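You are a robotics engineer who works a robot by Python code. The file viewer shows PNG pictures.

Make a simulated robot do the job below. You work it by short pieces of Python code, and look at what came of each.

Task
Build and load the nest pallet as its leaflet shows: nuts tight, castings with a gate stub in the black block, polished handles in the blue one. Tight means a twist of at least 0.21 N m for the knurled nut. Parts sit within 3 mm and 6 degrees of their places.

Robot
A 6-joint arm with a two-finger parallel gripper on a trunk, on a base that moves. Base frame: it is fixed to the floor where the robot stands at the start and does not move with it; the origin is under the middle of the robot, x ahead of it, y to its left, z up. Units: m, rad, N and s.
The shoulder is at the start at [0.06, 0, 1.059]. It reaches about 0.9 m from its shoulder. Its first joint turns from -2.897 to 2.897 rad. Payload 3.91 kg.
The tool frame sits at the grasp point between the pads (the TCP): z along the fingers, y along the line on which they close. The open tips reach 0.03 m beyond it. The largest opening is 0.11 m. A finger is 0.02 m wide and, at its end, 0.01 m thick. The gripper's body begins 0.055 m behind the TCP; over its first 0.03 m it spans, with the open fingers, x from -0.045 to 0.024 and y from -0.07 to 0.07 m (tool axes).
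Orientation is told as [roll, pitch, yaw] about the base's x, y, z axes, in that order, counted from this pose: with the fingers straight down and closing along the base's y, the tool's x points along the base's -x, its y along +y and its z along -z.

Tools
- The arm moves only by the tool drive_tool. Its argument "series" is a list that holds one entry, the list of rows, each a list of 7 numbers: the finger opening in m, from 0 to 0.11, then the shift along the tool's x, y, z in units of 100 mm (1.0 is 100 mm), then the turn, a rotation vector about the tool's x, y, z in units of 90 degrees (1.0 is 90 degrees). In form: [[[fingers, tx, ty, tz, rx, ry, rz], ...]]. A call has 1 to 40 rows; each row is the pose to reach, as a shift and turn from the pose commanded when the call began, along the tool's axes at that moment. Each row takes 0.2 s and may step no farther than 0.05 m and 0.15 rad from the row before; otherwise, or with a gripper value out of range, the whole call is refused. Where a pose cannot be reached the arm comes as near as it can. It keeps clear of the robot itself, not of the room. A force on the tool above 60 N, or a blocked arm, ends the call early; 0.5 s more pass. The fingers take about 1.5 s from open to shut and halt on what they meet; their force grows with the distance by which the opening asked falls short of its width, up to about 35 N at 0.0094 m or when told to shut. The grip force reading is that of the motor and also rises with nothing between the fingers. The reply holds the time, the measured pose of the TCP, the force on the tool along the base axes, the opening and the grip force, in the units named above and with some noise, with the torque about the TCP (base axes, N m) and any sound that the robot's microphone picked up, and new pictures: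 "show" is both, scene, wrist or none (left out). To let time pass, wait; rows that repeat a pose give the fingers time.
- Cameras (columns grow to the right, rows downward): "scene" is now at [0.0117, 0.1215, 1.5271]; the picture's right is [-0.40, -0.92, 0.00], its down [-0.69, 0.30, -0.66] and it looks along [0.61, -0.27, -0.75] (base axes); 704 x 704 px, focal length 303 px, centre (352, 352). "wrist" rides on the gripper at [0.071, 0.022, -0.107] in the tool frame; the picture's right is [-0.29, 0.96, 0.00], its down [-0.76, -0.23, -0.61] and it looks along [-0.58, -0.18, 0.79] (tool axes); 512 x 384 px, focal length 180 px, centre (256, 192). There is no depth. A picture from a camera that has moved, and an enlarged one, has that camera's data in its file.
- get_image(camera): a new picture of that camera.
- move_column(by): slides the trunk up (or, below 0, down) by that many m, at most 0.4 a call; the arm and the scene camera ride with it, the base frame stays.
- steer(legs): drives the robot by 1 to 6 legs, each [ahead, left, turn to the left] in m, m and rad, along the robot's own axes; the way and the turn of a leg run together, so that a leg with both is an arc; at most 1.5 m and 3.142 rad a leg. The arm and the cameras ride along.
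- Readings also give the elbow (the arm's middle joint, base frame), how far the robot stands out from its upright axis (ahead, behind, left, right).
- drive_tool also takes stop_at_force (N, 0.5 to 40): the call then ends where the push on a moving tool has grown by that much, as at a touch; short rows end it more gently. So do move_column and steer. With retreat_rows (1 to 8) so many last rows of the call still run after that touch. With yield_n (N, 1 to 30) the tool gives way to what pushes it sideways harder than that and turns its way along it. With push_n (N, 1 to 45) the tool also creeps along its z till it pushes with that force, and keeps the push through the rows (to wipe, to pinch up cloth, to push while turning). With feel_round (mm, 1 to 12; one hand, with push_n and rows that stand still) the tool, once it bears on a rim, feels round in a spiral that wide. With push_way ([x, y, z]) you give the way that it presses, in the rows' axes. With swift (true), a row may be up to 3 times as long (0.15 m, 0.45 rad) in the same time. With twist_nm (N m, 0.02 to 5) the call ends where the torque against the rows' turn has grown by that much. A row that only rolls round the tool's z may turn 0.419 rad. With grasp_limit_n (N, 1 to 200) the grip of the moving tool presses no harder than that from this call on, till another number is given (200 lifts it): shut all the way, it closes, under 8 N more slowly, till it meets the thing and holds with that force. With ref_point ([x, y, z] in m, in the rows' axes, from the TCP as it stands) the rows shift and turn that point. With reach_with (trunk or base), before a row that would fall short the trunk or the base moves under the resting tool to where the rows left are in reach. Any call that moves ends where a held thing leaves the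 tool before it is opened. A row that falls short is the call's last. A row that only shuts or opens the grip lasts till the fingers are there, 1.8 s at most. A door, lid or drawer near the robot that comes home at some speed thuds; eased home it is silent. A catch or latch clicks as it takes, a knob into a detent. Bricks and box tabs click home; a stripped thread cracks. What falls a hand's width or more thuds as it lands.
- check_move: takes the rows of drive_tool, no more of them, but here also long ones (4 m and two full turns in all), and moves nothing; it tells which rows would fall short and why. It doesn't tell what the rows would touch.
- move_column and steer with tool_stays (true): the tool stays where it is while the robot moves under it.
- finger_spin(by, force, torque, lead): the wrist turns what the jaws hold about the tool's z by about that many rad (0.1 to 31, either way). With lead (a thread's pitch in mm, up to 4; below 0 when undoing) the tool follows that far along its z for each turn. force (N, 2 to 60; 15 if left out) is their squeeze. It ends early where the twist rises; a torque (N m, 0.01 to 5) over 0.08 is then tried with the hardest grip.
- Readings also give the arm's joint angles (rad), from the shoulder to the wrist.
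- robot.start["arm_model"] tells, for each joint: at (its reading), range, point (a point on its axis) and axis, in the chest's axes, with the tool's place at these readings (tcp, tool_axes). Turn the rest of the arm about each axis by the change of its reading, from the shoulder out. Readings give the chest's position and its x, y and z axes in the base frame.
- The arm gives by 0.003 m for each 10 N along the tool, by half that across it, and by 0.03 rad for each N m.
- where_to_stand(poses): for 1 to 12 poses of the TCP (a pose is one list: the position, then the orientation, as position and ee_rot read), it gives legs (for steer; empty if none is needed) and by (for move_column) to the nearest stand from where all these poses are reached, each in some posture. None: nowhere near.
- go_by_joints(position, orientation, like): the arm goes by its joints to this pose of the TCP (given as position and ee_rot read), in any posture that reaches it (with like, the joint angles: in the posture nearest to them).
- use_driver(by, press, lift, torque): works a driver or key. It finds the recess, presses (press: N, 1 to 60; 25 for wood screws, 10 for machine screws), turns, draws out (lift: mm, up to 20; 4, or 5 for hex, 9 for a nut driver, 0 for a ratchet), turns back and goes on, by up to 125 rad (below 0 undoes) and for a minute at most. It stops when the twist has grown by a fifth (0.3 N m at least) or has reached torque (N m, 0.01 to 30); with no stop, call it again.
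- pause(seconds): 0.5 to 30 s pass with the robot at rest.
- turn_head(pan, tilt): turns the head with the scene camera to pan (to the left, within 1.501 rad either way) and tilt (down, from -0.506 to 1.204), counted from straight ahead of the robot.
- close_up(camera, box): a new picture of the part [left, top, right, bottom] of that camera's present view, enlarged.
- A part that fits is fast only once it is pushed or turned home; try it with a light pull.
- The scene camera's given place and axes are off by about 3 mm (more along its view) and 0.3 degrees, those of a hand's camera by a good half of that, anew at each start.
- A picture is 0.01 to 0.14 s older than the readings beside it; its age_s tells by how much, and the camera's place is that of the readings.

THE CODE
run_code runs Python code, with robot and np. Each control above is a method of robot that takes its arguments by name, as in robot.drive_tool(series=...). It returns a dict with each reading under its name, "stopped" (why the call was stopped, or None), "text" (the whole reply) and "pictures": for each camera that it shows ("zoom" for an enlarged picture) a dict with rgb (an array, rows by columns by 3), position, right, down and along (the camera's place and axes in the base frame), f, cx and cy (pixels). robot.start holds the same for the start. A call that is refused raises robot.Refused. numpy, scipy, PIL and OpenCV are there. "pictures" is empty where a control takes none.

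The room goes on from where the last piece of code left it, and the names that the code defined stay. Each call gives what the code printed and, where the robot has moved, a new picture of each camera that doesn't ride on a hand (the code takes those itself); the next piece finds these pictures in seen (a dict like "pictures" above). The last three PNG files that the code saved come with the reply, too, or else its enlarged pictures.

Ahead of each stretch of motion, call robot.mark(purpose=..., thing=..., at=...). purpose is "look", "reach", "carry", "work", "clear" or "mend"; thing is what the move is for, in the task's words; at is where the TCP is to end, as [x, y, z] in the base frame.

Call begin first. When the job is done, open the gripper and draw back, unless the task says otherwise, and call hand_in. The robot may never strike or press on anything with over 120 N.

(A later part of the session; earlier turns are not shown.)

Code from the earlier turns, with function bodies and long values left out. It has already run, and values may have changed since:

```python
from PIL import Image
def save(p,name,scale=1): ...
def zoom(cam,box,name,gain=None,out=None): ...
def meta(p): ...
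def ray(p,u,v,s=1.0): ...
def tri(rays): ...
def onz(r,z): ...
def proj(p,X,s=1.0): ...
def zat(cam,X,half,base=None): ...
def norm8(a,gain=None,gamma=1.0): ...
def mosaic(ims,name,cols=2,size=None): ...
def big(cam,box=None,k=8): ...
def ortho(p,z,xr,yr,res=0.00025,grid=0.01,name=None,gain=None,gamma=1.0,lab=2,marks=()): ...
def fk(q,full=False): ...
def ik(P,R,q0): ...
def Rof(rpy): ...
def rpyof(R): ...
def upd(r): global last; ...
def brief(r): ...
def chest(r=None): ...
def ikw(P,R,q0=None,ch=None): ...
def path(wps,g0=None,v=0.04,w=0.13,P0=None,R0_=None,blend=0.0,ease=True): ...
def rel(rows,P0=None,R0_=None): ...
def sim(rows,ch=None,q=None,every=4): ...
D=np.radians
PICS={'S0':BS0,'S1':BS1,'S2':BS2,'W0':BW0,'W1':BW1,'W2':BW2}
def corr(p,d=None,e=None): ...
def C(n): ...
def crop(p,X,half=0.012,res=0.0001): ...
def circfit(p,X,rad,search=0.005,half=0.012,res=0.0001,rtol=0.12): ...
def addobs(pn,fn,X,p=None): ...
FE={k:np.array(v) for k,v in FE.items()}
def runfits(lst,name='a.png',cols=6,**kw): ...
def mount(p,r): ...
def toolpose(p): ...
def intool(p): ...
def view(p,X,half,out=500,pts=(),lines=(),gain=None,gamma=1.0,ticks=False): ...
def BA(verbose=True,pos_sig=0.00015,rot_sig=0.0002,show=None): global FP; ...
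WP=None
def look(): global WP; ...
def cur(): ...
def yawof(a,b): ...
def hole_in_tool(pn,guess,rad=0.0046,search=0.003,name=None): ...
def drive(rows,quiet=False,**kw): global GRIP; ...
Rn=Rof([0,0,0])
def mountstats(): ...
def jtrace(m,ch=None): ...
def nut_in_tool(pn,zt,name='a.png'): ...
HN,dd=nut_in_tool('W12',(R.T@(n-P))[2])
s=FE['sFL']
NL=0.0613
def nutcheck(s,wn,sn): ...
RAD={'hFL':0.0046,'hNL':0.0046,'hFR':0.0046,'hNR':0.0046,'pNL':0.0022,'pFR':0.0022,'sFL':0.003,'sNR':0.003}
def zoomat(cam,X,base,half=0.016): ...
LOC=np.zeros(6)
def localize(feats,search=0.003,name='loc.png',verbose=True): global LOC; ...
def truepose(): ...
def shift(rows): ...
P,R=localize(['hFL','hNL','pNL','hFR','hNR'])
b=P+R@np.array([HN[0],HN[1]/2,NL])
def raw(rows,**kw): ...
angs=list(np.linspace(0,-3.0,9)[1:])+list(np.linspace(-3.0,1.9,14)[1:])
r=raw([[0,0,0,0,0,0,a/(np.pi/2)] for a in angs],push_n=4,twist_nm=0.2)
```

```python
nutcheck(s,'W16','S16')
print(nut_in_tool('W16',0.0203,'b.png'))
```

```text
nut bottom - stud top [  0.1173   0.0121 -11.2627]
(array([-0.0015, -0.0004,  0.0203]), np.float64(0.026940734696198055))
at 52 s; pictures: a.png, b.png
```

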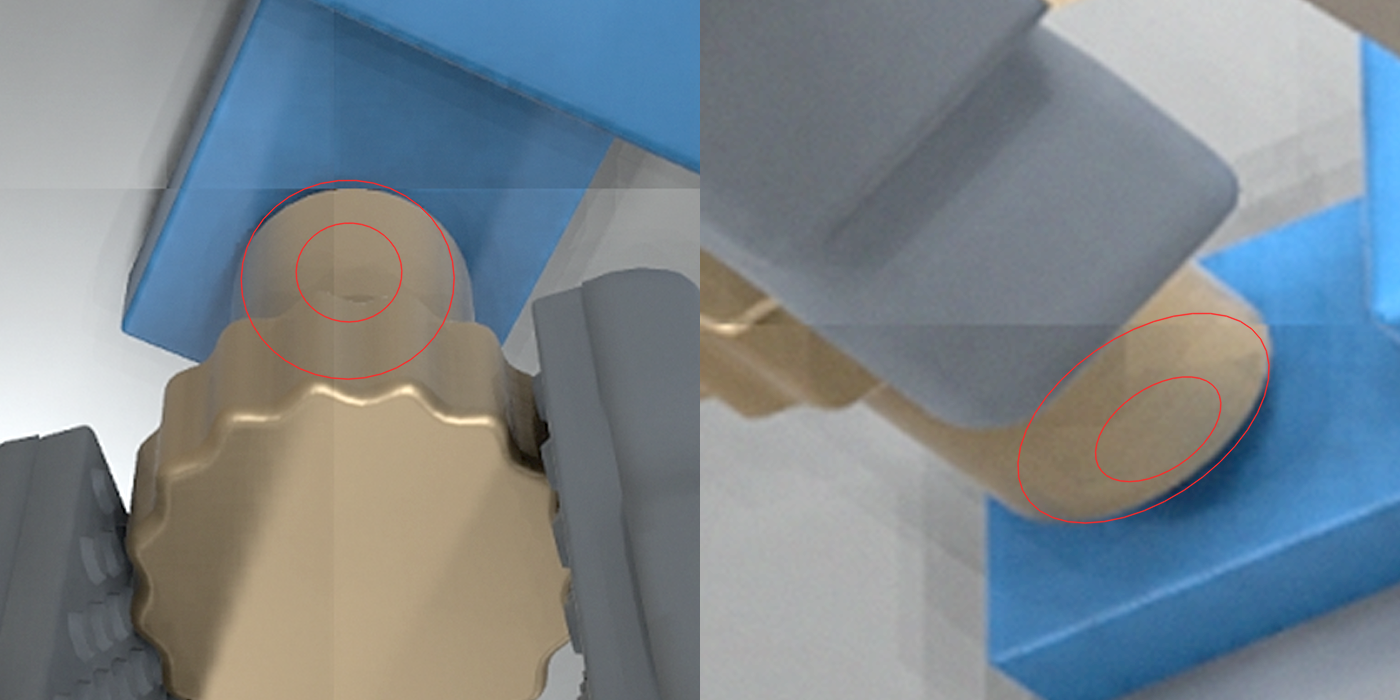

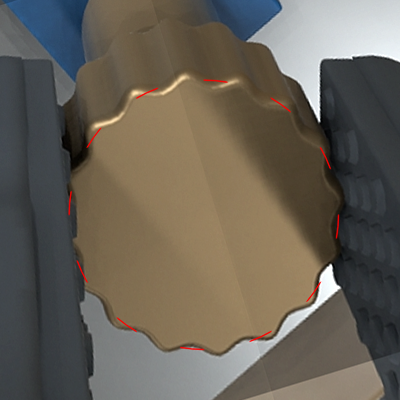

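```python
save(WP,'w.png',2)
P,R=localize(['hFL','hNL','hFR','pFR'])
print('stud in tool',R.T@(s-P)*1000, 'nut top world - stud',(P+R@np.array([-0.0015,-0.0004,0.0203])-s)*1000)
```

```text
hFL [4.52 0.87 0.  ] 8.15
   hNL [-0.09 -0.05  0.  ] 9.03
not in view hFR
not in view pFR
  true-read mm [-6.32  4.31 -8.48] deg [-0.   -0.   -0.09] cost 37.9
stud in tool [ 7.7776 -1.2604 41.5479] nut top world - stud [-7.2852  5.7498 21.2638]
at 52 s; pictures: w.png, loc.png
```

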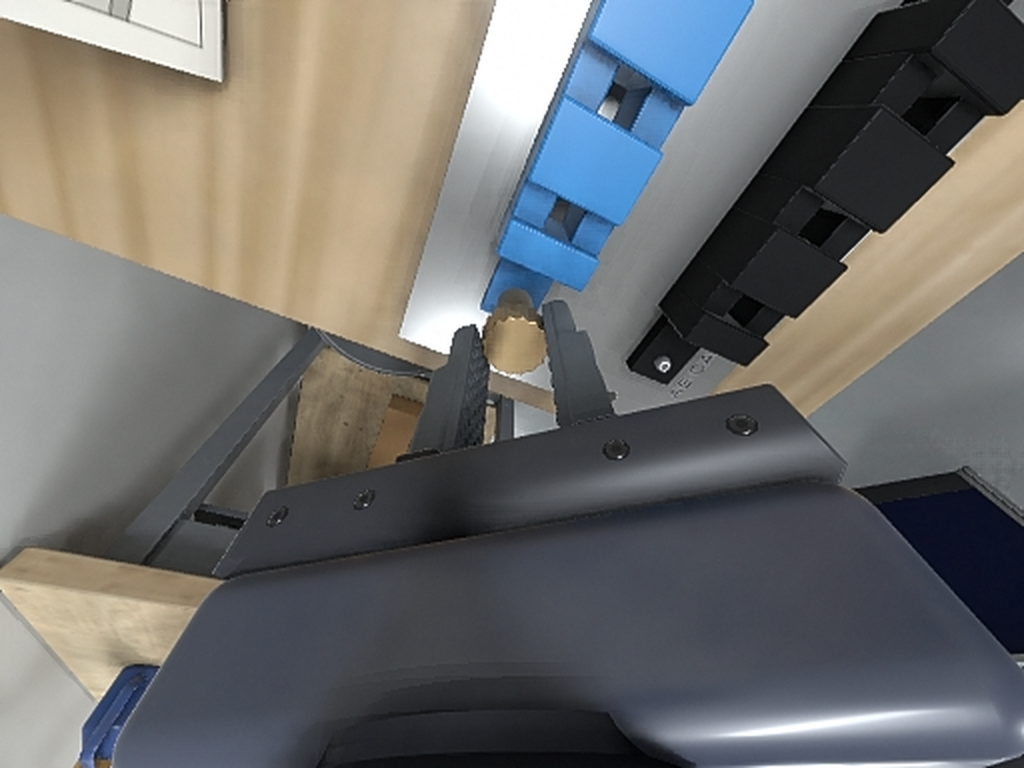

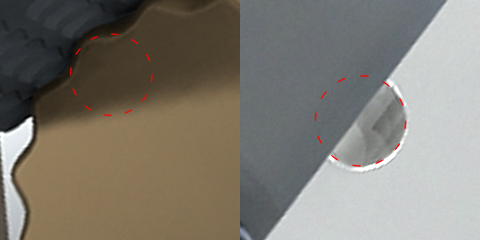

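```python
P,R=localize(['pNL','hNL'],search=0.0015)
print('stud in tool',R.T@(s-P)*1000, 'nut top world - stud',(P+R@np.array([-0.0015,-0.0004,0.0203])-s)*1000)
def scenecheck(feats,name=None,search=0.003):
    base=robot.get_image(camera='scene')['pictures']['scene']; ims=[]; out={}
    for f in feats:
        z=zoomat('scene',FE[f],base); Xn,rr,im=circfit(corr(z),FE[f],RAD[f],search=search,rtol=0.03); ims.append(im); out[f]=Xn-FE[f]; print('  scene',f,((Xn-FE[f])*1000).round(2),round(rr*2000,2))
    if name: mosaic(ims,name,cols=len(ims))
    return out
scenecheck(['hNL','hFL','pNL'],'b.png')
```

```text
pNL [0.2  0.11 0.  ] 4.5
   hNL [-0.1  -0.06  0.  ] 9.01
  true-read mm [ 0.24 -0.25  0.38] deg [-0.    0.   -0.03] cost 0.9
stud in tool [-0.0898 -0.0693 50.4135] nut top world - stud [-0.7367  1.1949 30.1156]
  scene hNL [ 0.05 -0.19  0.  ] 9.15
  scene hFL [ 0.06 -0.17  0.  ] 9.1
  scene pNL [-0.04 -0.31  0.  ] 4.49
at 52 s; pictures: loc.png, b.png
```

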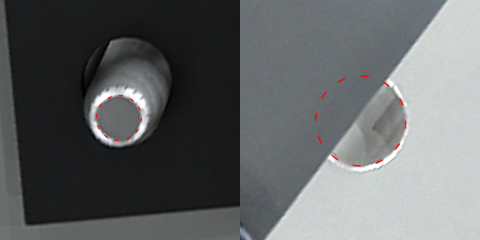

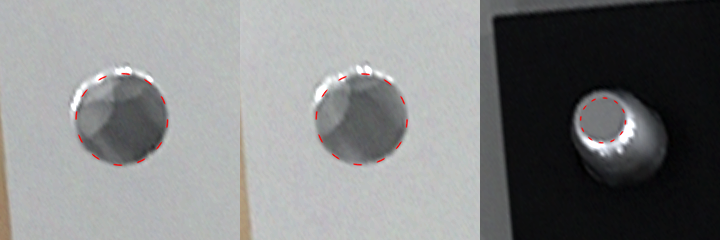

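```python
th=np.linspace(0,2*np.pi,60)
def ring(c,r_,A=np.eye(3)): return np.array(c)+r_*(np.outer(np.cos(th),A[:,0])+np.outer(np.sin(th),A[:,1]))
def nutlines(top): return [ring(top,0.014),ring(top-np.array([0,0,0.012]),0.014),ring(top-np.array([0,0,0.041]),0.009)]
sc=robot.get_image(camera='scene')['pictures']['scene']; zs=zoomat('scene',s+[0,0,0.015],sc,0.03)
cw=corr(PICS['W16'],None,LOC)
ims=[]
for top in [P+R@np.array([-0.0015,-0.0004,0.0203]),P+R@np.array([0,0,0.0178])]:
    print(top)
    ims+=[view(cw,s+[0,0,0.015],0.024,600,lines=nutlines(top),gamma=0.7)['rgb'],view(corr(zs),s+[0,0,0.012],0.034,600,lines=nutlines(top),gamma=0.7)['rgb']]
mosaic(ims,'a.png')
```

```text
[0.5294 0.231  0.9479]
[0.5302 0.2297 0.9504]
at 52 s; pictures: a.png
```

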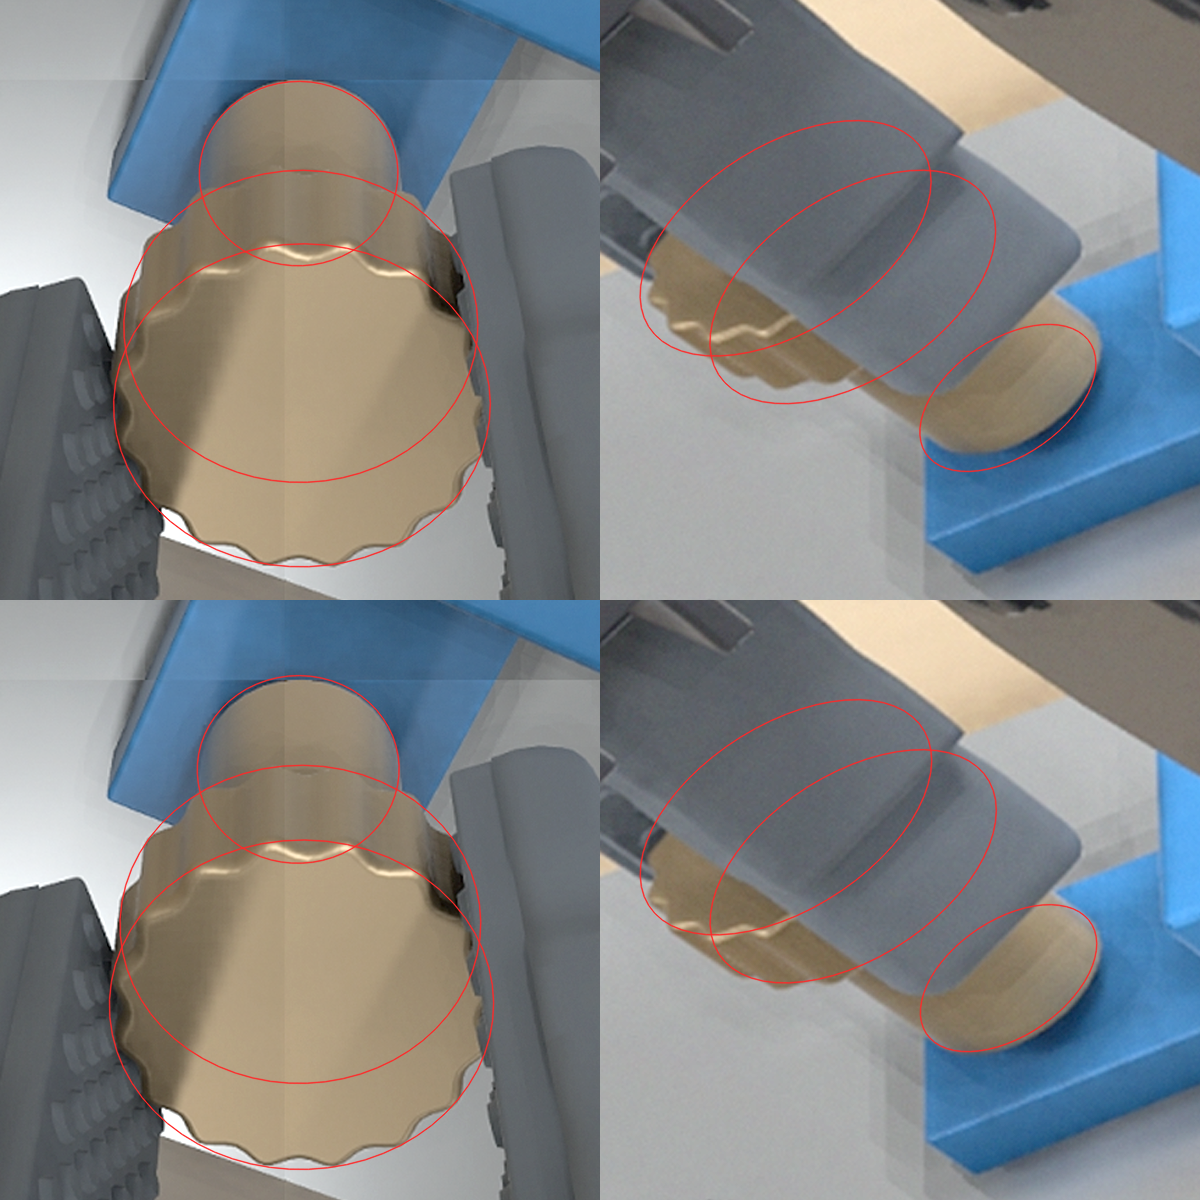

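```python
r=upd(robot.finger_spin(by=6.3,force=15,torque=0.32,lead=1.25)); look(); brief(r); print(cur()[0],np.degrees(rpyof(cur()[1])))
GRIP=r['grip_width']
def nutheight(s,ztop,name='a.png'):
    sc=robot.get_image(camera='scene')['pictures']['scene']; zs=zoomat('scene',s+[0,0,0.015],sc,0.03); zw=zoomat('wrist',s+[0,0,0.015],WP,0.022)
    top=np.array([s[0],s[1],ztop])
    mosaic([view(corr(zw),s+[0,0,0.015],0.026,700,lines=nutlines(top),gamma=0.7)['rgb'],view(corr(zs),s+[0,0,0.012],0.034,700,lines=nutlines(top),gamma=0.7)['rgb']],name)
nutheight(s,0.9504-0.00125)
```

```text
{'stopped': None, 'time_s': 69.4, 'position': [0.53, 0.2288, 0.9683], 'ee_rot': [0.004, 0.005, -0.771], 'ft_force': [-0.1, 0.1, 0.5], 'torque': [0.0, 0.0, 0.02], 'grip_width': 0.0427, 'gripper_force': 0.2, 'joint angles': [-0.85, 1.089, 0.0, 0.632, 0.009, 1.415, 1.627]}
  | mean force: [0.3, 0.58, 0.03] | fingers rolled: 6.301 | strokes: 3
[0.5292 0.2298 0.9672] [  0.23     0.5546 -44.2269]
at 69 s; pictures: scene, a.png
```

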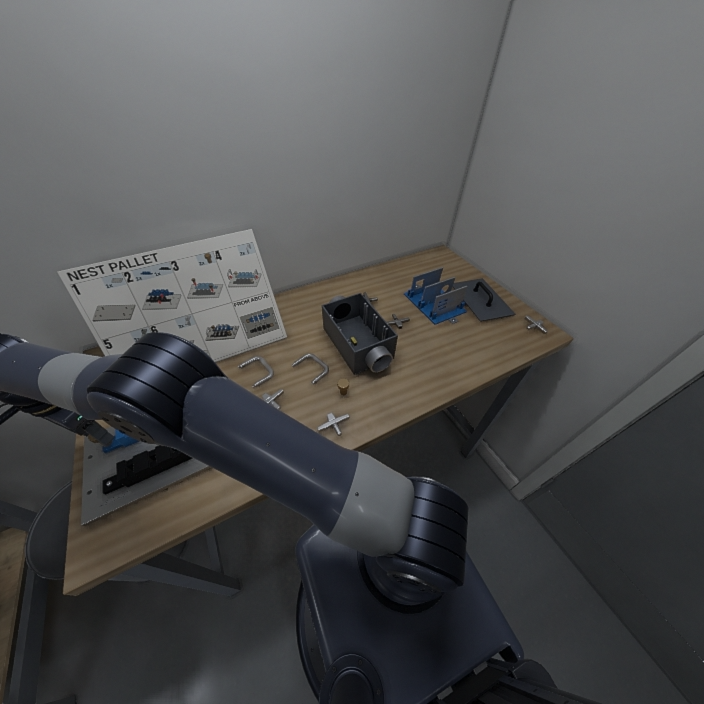

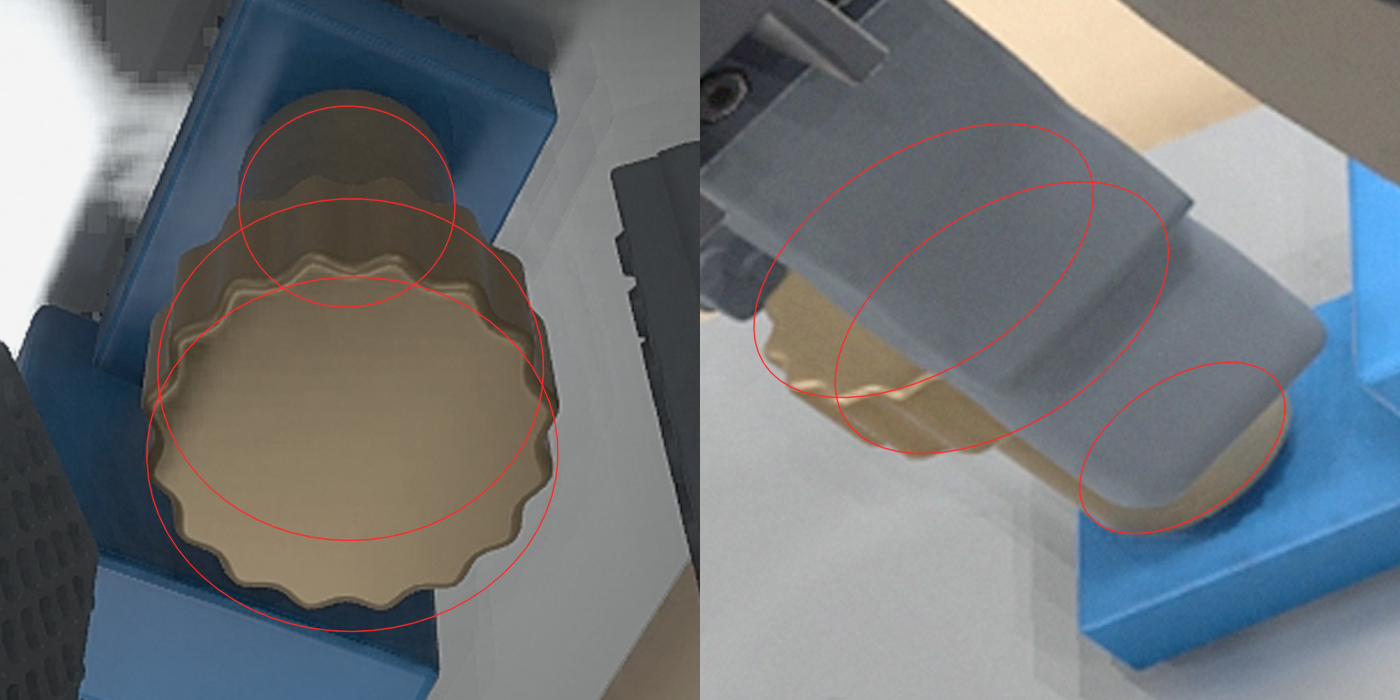

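```python
P,R=cur(); Rz=Rof([0,0,rpyof(R)[2]])
r=drive([(np.array([s[0],s[1],P[2]+0.002]),Rz,0.0427)])
r=upd(robot.finger_spin(by=31,force=15,torque=0.32,lead=1.25)); look(); brief(r); print(cur()[0],np.degrees(rpyof(cur()[1])))
GRIP=r['grip_width']
nutheight(s,0.945)
```

```text
{'stopped': None, 'time_s': 70.0, 'position': [0.531, 0.2293, 0.9696], 'ee_rot': [-0.004, -0.006, -0.771], 'ft_force': [-0.1, 0.3, 0.0], 'torque': [0.0, -0.03, 0.0], 'grip_width': 0.0427, 'gripper_force': 0.0, 'joint angles': [-0.852, 1.096, 0.0, 0.613, -0.003, 1.435, 1.63]}
  | joints allow a turn about the tool's z of: [1.222, -4.538]
  pose [0.5322 0.2297 0.9674] [  0.    -0.15 -44.28] err mm [ 2.12 -0.08 -1.84] deg [-0.1  -0.11 -0.05]
{'stopped': 'the twist at the wrist rose to the torque asked for', 'time_s': 154.5, 'position': [0.5297, 0.2299, 0.965], 'ee_rot': [-0.009, -0.012, -0.98], 'ft_force': [-0.7, -1.1, 0.6], 'torque': [0.0, 0.0, -0.03], 'grip_width': 0.0433, 'gripper_force': 0.2, 'joint angles': [-0.853, 1.108, 0.0, 0.6, -0.007, 1.442, 1.841]}
  | mean force: [-0.31, -0.04, 0.05] | fingers rolled: 19.024 | strokes: 9
[0.5305 0.2298 0.9659] [ -0.4353  -0.7299 -56.146 ]
at 155 s; pictures: scene, a.png
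```

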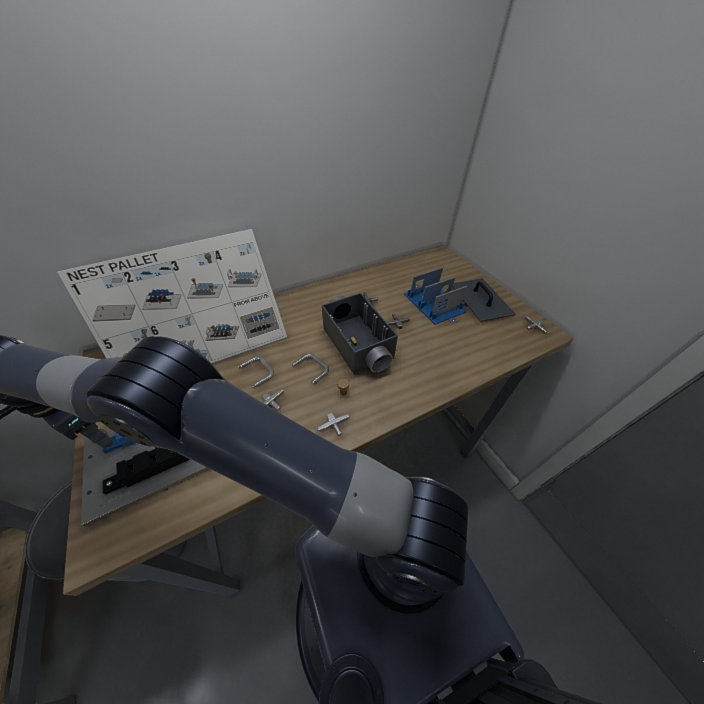

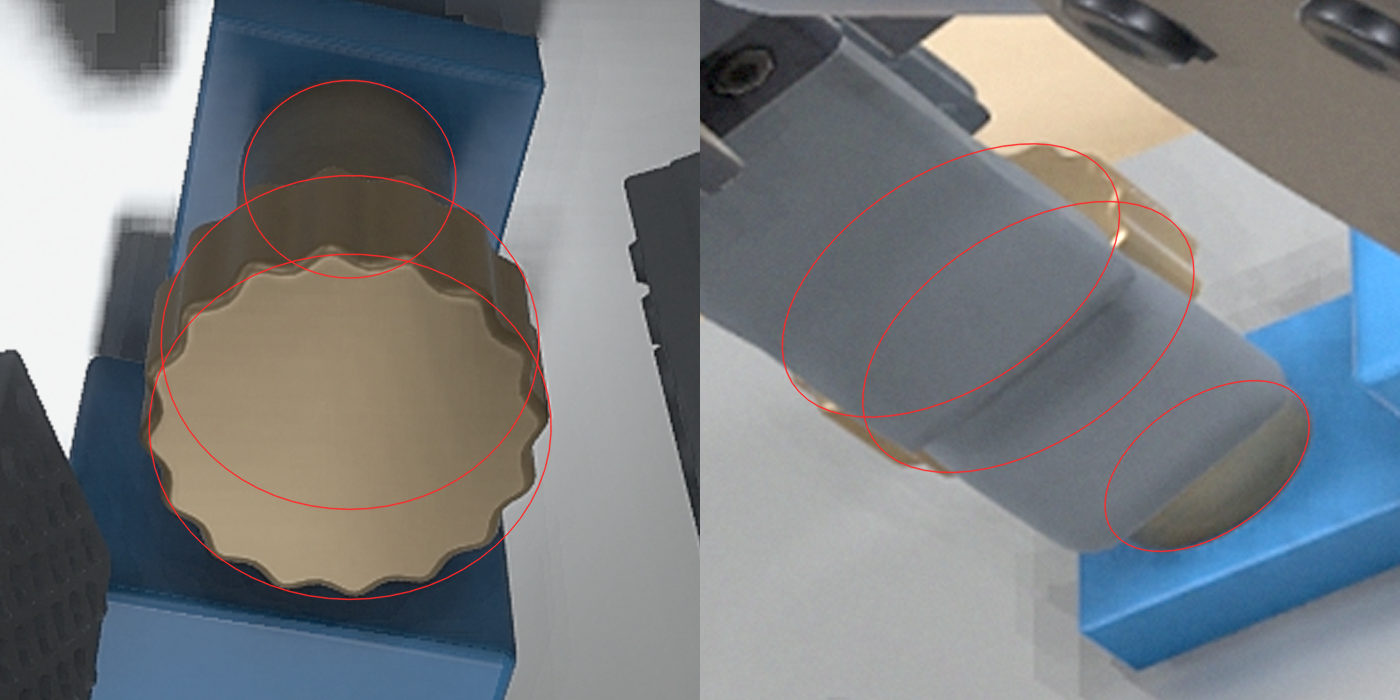

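```python
P,R=cur(); n=FE['n2']; ZN=n[2]-0.0105+0.03
robot.mark(purpose='clear',thing='knurled nut',at=(P+[0,0,0.04]).tolist())
r=drive(path([(P+[0,0,0.04],R,0.044)],v=0.025,ease=False),quiet=True)
robot.mark(purpose='reach',thing='second knurled nut',at=[n[0],n[1],ZN])
rows=path([((0.51,0.17,1.02),Rof([0,0,D(-48)]),0.044),((n[0]-0.005,n[1]+0.04,1.015),Rn,0.044),((n[0],n[1],0.99),Rn,0.044),((n[0],n[1],0.96),Rn,0.044)],blend=0.9)
r=drive(rows)
z=zoomat('wrist',n,WP,0.025); Xn,rr,im=circfit(corr(z),n,0.0135,search=0.004,half=0.022,rtol=0.03); print((Xn-n)*1000,rr*2); Image.fromarray(im).save('a.png')
PICS['S17']=big('scene',[0,352,264,528]); PICS['W17']=big('wrist',[0,0,512,288],k=4); save(WP,'w.png',2)
ortho(C('S17'),0.932,(0.37,0.62),(-0.02,0.31),res=0.00025,grid=0.01,name='b.png',gamma=0.6)
```

```text
{'stopped': None, 'time_s': 159.2, 'position': [0.4709, -0.2845, 0.96], 'ee_rot': [0.001, 0.003, -0.001], 'ft_force': [0.2, -0.6, 0.3], 'torque': [-0.04, -0.02, 0.03], 'grip_width': 0.0433, 'gripper_force': 0.1, 'joint angles': [0.091, 0.422, 0.0, 1.841, 0.0, 0.88, -0.084]}
  | joints allow a turn about the tool's z of: [2.967, -2.793]
  pose [ 0.4709 -0.2844  0.9599] [-0.05  0.19 -0.04] err mm [ 1.47  0.64 -0.12] deg [-0.05  0.19 -0.04]
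[-0.0168  0.4091  0.    ] 0.02705446356249303
at 159 s; pictures: scene, a.png, w.png, b.png
```

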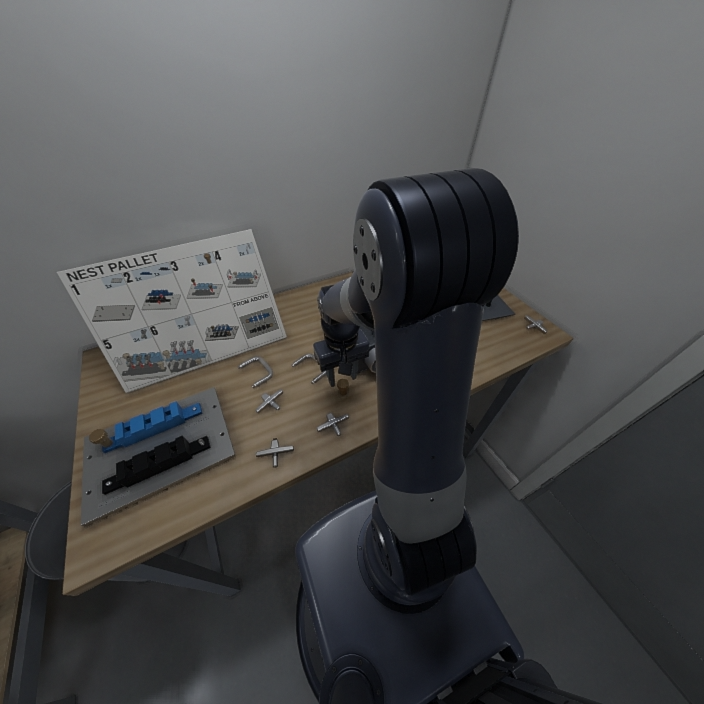

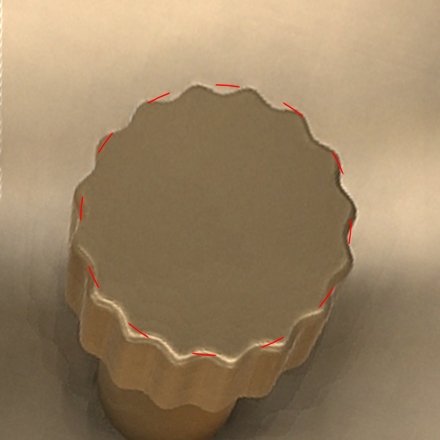

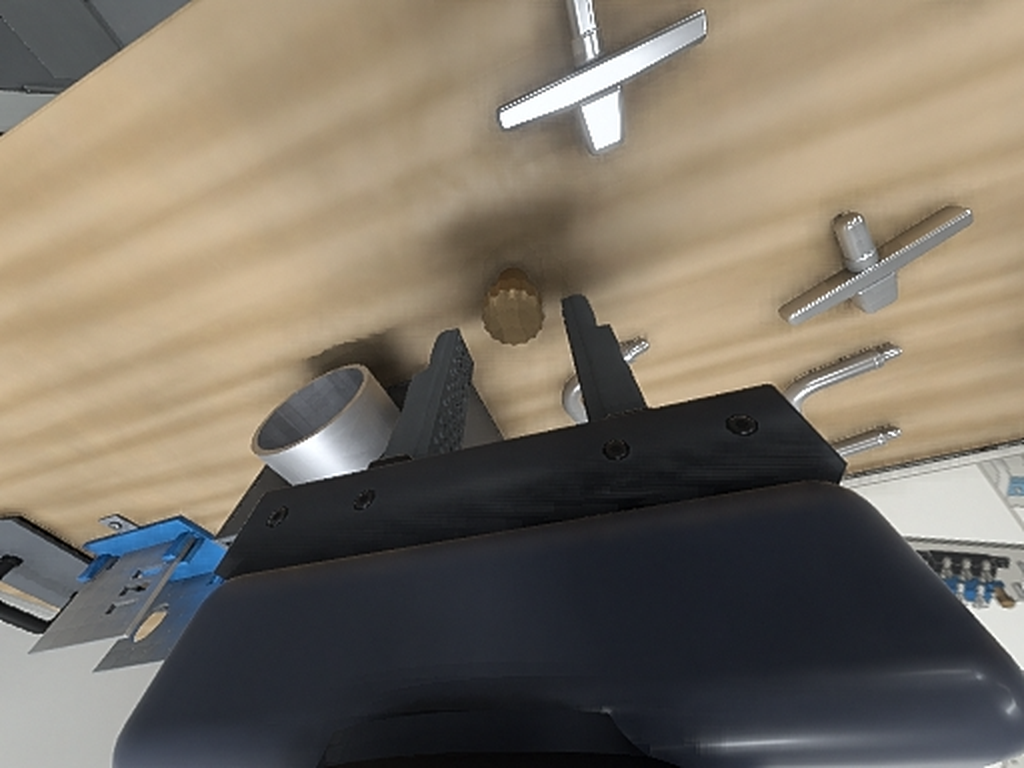

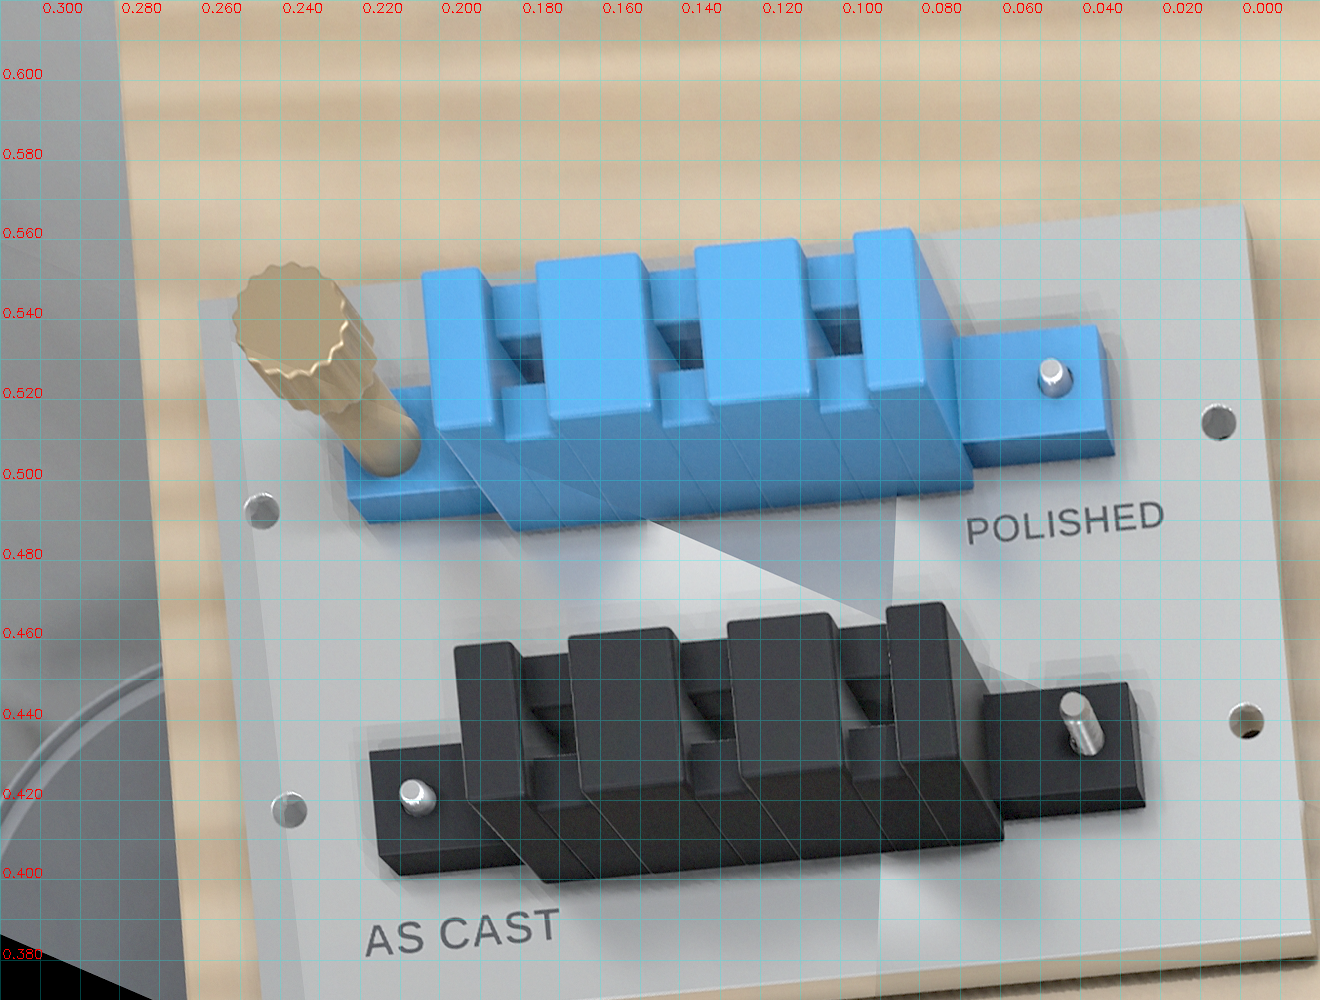

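```python
P,R=cur(); Pg=Xn-R@np.array([0,0,0.0200])
r=drive(path([(Pg,R,0.038)],v=0.006)+[(Pg,R,0.0)])
PICS['W18']=big('wrist',[192,96,320,240],k=8)
P,R=cur(); zt_=P[2]-n[2]; HN,dd=nut_in_tool('W18',zt_); print(HN*1000,dd); NL=zt_+0.041
assert 0.025<r['grip_width']<0.03
s=FE['sNR']
robot.mark(purpose='carry',thing='second knurled nut',at=[s[0],s[1],s[2]+NL-0.008])
Rs=Rof([0,0,D(0)])
Ph=s-Rs@np.array([HN[0],0,NL+0.003])
rows=path([(P+[0,0,0.05],R,0),((0.455,-0.05,1.01),Rs,0),(Ph+[0,0,0.025],Rs,0),(Ph+[0,0,0.008],Rs,0)],v=0.035,blend=0.8)
rows+=path([(Ph,Rs,0)],P0=rows[-1][0],R0_=Rs,g0=0,v=0.004,ease=False)
r=drive(rows); save(WP,'w.png',2)
P,R=localize(['hNR','pNL','hNL','pFR'])
b=P+R@np.array([HN[0],0,NL]); print((b-s)*1000)
```

```text
{'stopped': None, 'time_s': 161.6, 'position': [0.4697, -0.2878, 0.9401], 'ee_rot': [0.01, 0.002, 0.008], 'ft_force': [-0.4, 0.2, 1.5], 'torque': [0.05, 0.0, 0.01], 'grip_width': 0.0272, 'gripper_force': 35.5, 'joint angles': [0.103, 0.464, 0.0, 1.861, 0.012, 0.819, -0.112]}
  | joints allow a turn about the tool's z of: [2.967, -2.793]
  pose [ 0.4712 -0.2873  0.9402] [0.51 0.18 0.36] err mm [ 1.69 -2.73  0.25] deg [ 0.57 -0.01  0.41]
[ 0.1473  0.1652 20.251 ] 0.0269283386848389
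{'stopped': None, 'time_s': 165.2, 'position': [0.4546, 0.0469, 0.9796], 'ee_rot': [-0.008, 0.002, -0.004], 'ft_force': [-0.7, 0.6, -1.3], 'torque': [0.02, 0.02, -0.04], 'grip_width': 0.0272, 'gripper_force': 34.6, 'joint angles': [-0.719, 0.595, 0.0, 1.491, -0.005, 1.061, 0.731]}
  | joints allow a turn about the tool's z of: [2.269, -3.665]
  pose [0.4524 0.0479 0.9793] [-0.37  0.12 -0.22] err mm [-0.62  1.82 -2.79] deg [-0.37  0.12 -0.22]
   hNR [-1.68  0.05  0.  ] 9.6
   pNL [-1.33  0.56  0.  ] 5.3
   hNL [-1.15  0.62  0.  ] 9.33
   pFR [2.91 1.25 0.  ] 4.25
  true-read mm [ 1.64 -0.52 -1.02] deg [ 0.16  0.26 -0.01] cost 52.7
[ 0.6076  1.0782 -0.8001]
at 165 s; pictures: scene, a.png, w.png, loc.png
```

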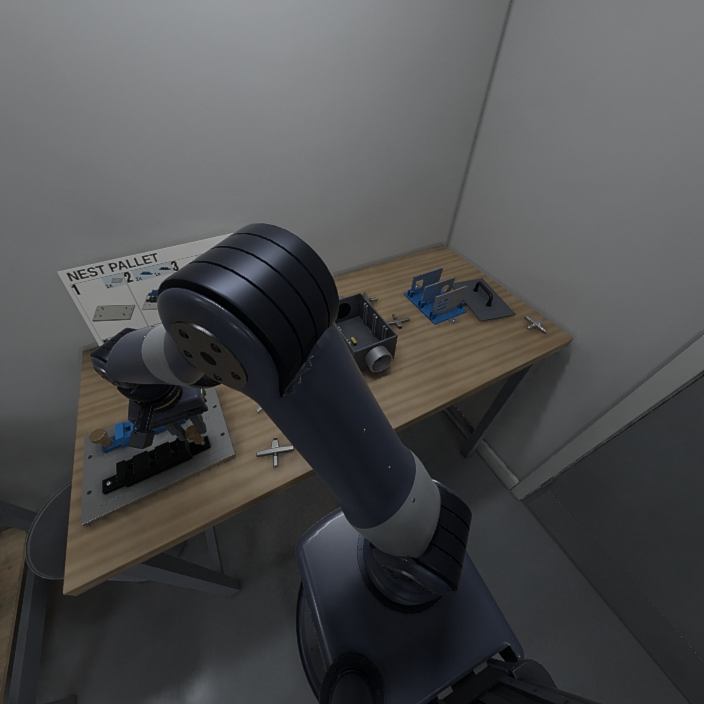

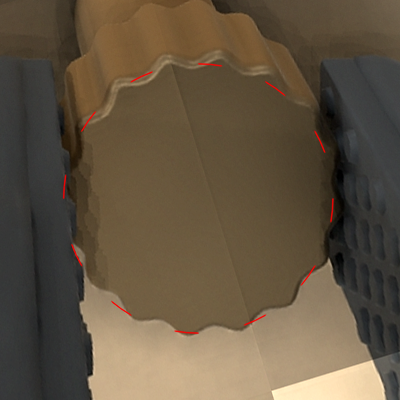

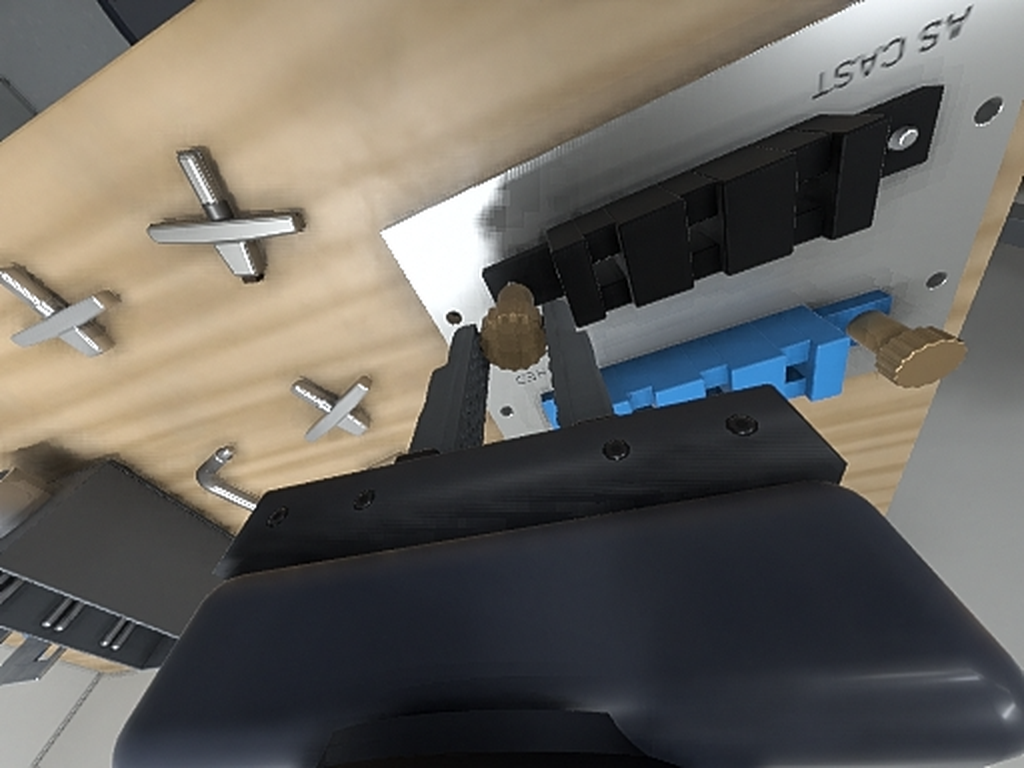

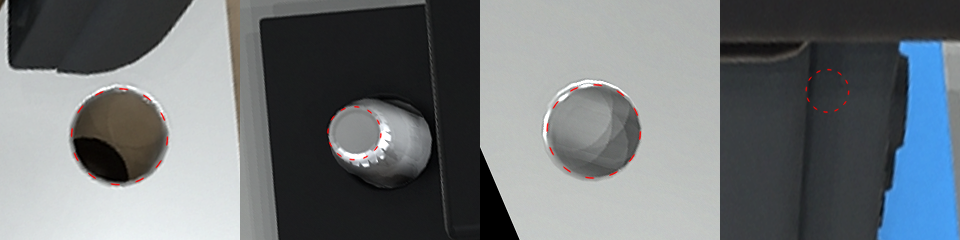

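```python
P,R=localize(['hNR','hFR','hNL','hFL'])
b=P+R@np.array([HN[0],0,NL]); print((b-s)*1000)
```

```text
hNR [-1.68  0.05  0.  ] 9.6
   hFR [-1.82  0.18  0.  ] 9.2
   hNL [-1.15  0.62  0.  ] 9.33
   hFL [-1.04  0.41  0.  ] 9.14
  true-read mm [ 1.47 -0.01 -0.04] deg [-0.1  -0.08  0.07] cost 1.9
[0.7969 1.3065 0.1796]
at 165 s; pictures: loc.png
```

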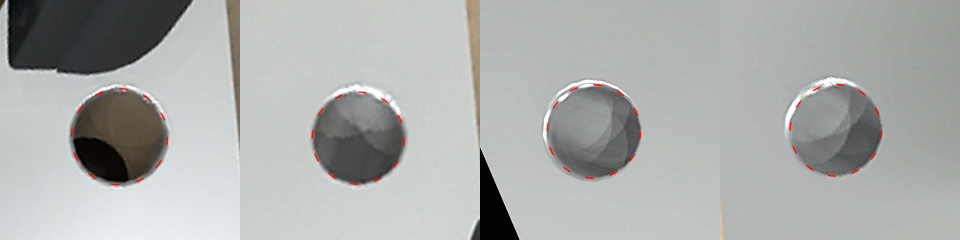

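```python
P2=P+np.r_[(s-b)[:2],0]
r=drive(shift(path([(P2,R,0),(P2-[0,0,0.011],R,0)],P0=P,R0_=R,v=0.0012,ease=False)),stop_at_force=4)
P,R=localize(['hNR','hFR','hNL','hFL'])
b=P+R@np.array([HN[0],0,NL]); print((b-s)*1000)
```

```text
{'stopped': "stopped in row 11: the force on the tool changed by as much as was asked; the commanded pose now lies on the row's line, as far along as the tool got", 'time_s': 168.2, 'position': [0.4537, 0.0478, 0.9691], 'ee_rot': [-0.01, 0.002, -0.004], 'ft_force': [0.6, -0.7, -1.5], 'torque': [-0.1, -0.05, 0.02], 'grip_width': 0.0272, 'gripper_force': 35.9, 'joint angles': [-0.719, 0.609, 0.0, 1.506, -0.007, 1.033, 0.731]}
  | joints allow a turn about the tool's z of: [2.269, -3.665]
  pose [0.4525 0.0469 0.9696] [-0.56  0.09 -0.17] err mm [0.88 0.33 1.31] deg [-0.18 -0.03  0.05]
   hNR [-1.43  0.18  0.  ] 9.49
   hFR [-1.25  0.33  0.  ] 9.27
   hNL [-0.65  1.24  0.  ] 9.0
   hFL [-0.39  1.13  0.  ] 9.12
  true-read mm [ 1.32 -0.24 -0.27] deg [-0.12 -0.02  0.1 ] cost 2.8
[ 0.6928 -0.1256 -9.7368]
at 168 s; pictures: scene, loc.png
```

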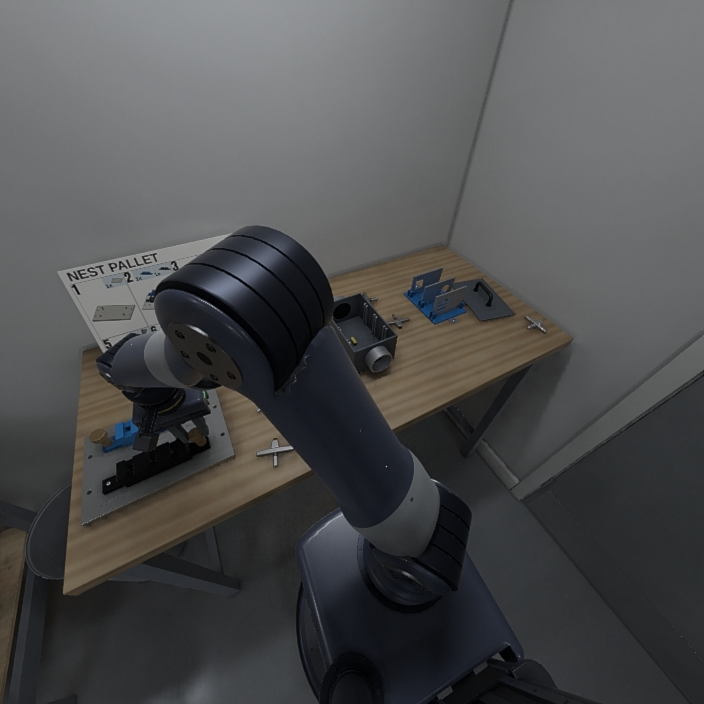

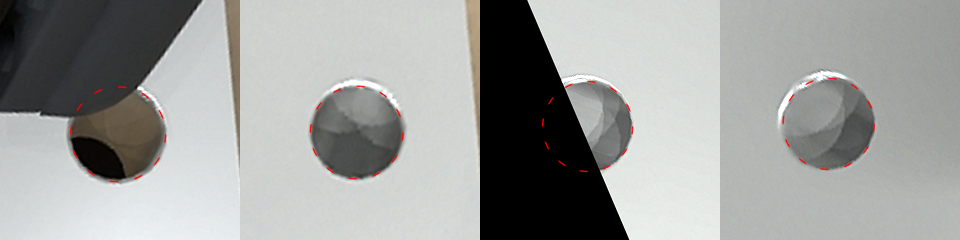

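```python
robot.mark(purpose='work',thing='second knurled nut',at=[s[0],s[1],0.965])
r=upd(robot.finger_spin(by=31,force=15,torque=0.32,lead=1.25)); look(); brief(r); print(cur()[0],np.degrees(rpyof(cur()[1])))
GRIP=r['grip_width']
nutheight(s,0.945)
```

```text
{'stopped': None, 'time_s': 226.8, 'position': [0.452, 0.0458, 0.9667], 'ee_rot': [-0.009, -0.013, -1.931], 'ft_force': [0.8, -0.8, -0.2], 'torque': [0.01, -0.03, 0.0], 'grip_width': 0.043, 'gripper_force': 0.0, 'joint angles': [-0.716, 0.614, 0.0, 1.506, 0.003, 1.035, 2.649]}
  | mean force: [-0.18, -0.07, -0.35] | fingers rolled: 17.628 | strokes: 7
[0.4526 0.0471 0.9664] [  -0.4293   -0.5975 -110.6403]
at 227 s; pictures: scene, a.png
```

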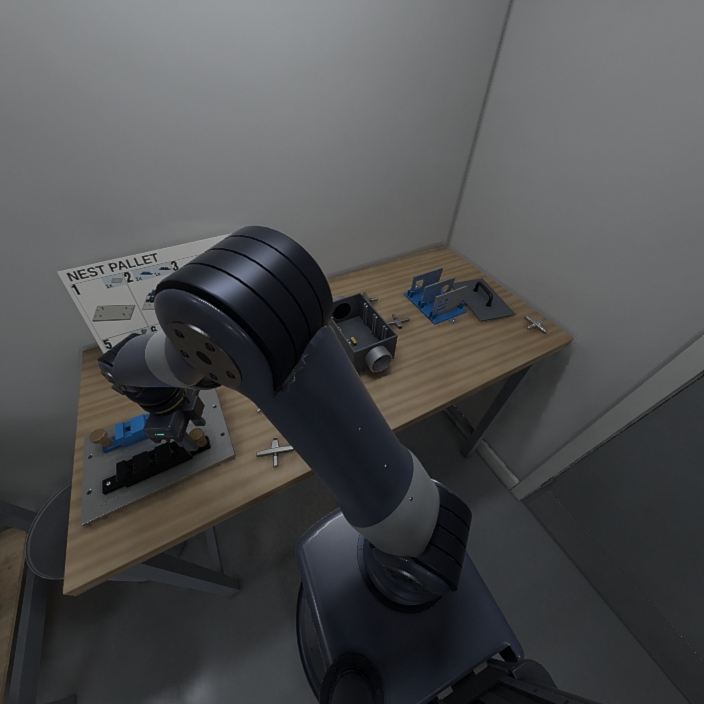

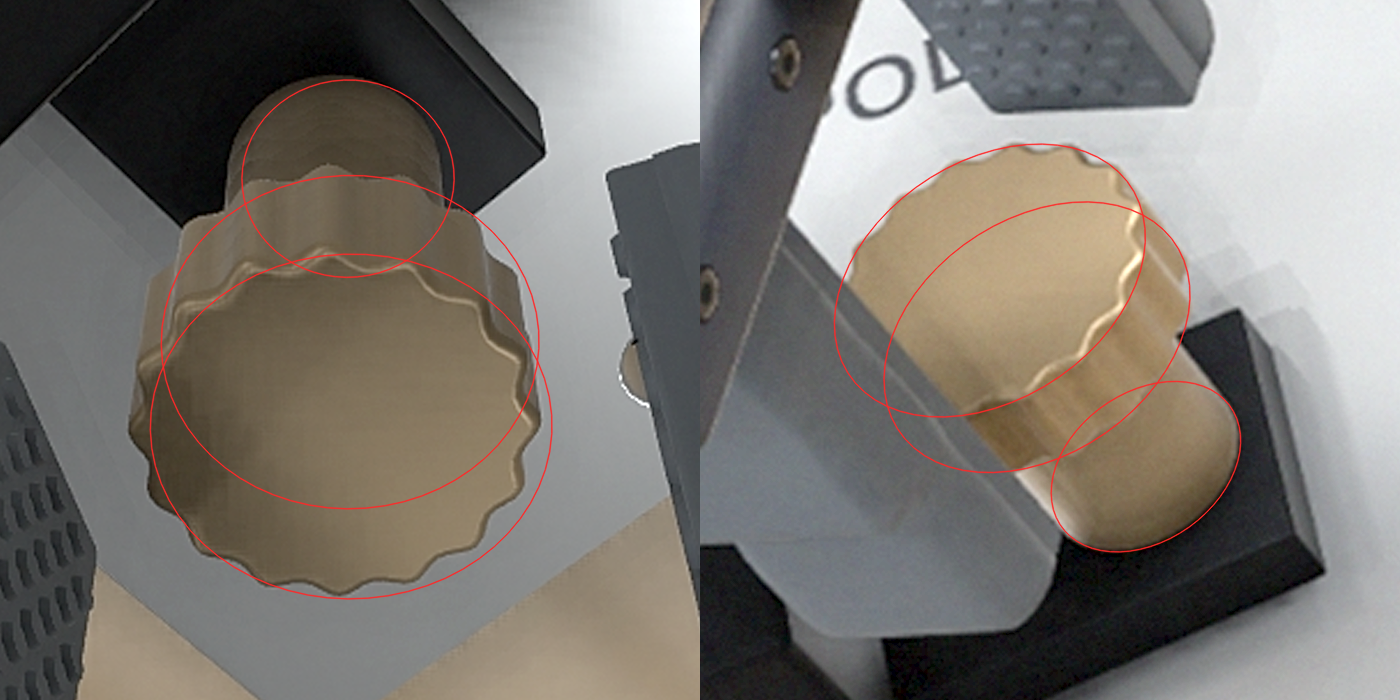

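```python
r=upd(robot.finger_spin(by=12,force=15,torque=0.32,lead=1.25)); look(); brief(r); print(cur()[0],np.degrees(rpyof(cur()[1])))
GRIP=r['grip_width']
nutheight(s,0.945)
```

```text
{'stopped': 'the twist at the wrist rose to the torque asked for', 'time_s': 276.8, 'position': [0.4519, 0.0467, 0.9661], 'ee_rot': [-0.012, 0.005, -0.763], 'ft_force': [0.5, -0.8, -0.2], 'torque': [0.02, -0.02, -0.01], 'grip_width': 0.0432, 'gripper_force': 0.0, 'joint angles': [-0.716, 0.616, 0.0, 1.506, 0.003, 1.031, 1.484]}
  | mean force: [-0.18, -0.23, -0.39] | fingers rolled: 8.133 | strokes: 6
[0.452  0.0463 0.9666] [ -0.6804   0.1963 -43.7525]
at 277 s; pictures: scene, a.png
```

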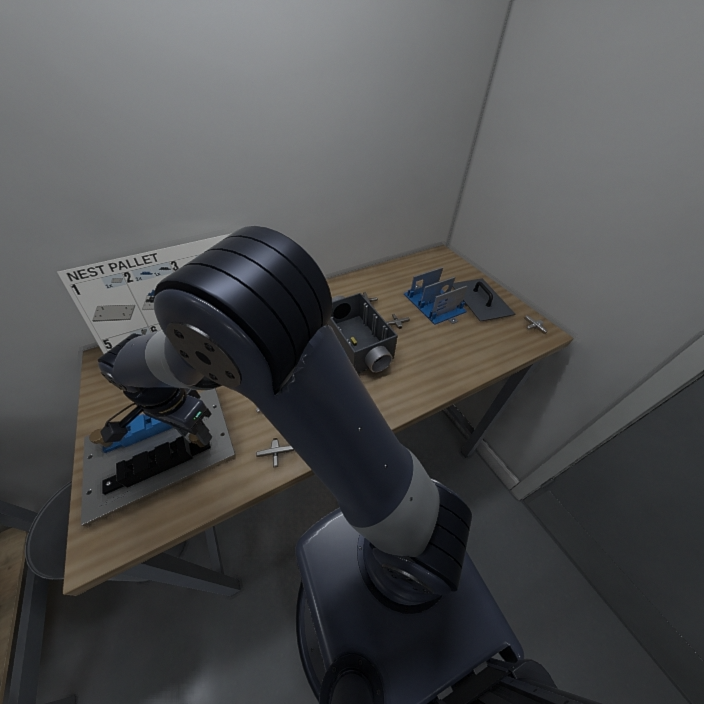

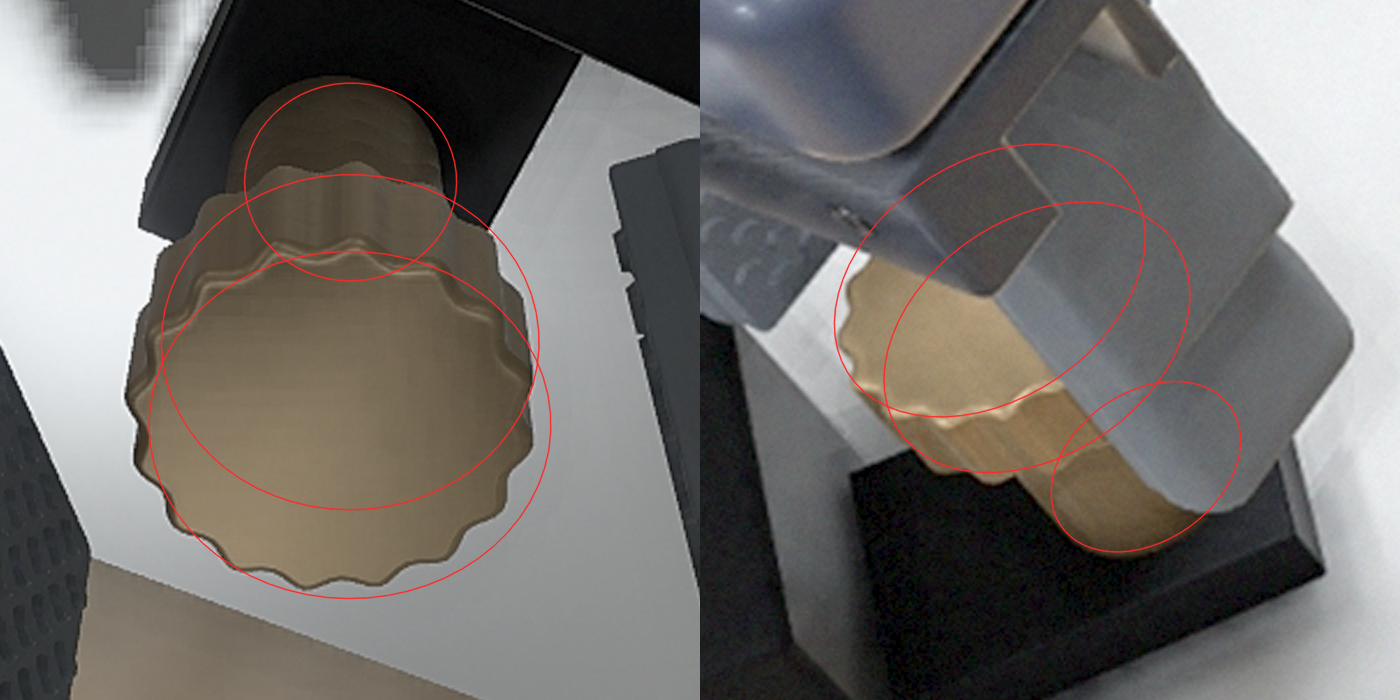

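```python
ims=[ortho(C(n),0.885,(0.50,0.68),(-0.29,-0.03),res=0.0002,grid=0.01,gamma=0.9) for n in ['S0','S1']]
Image.fromarray(ims[0]).save('a.png');Image.fromarray(ims[1]).save('b.png')
```

```text
at 277 s; pictures: a.png, b.png
```

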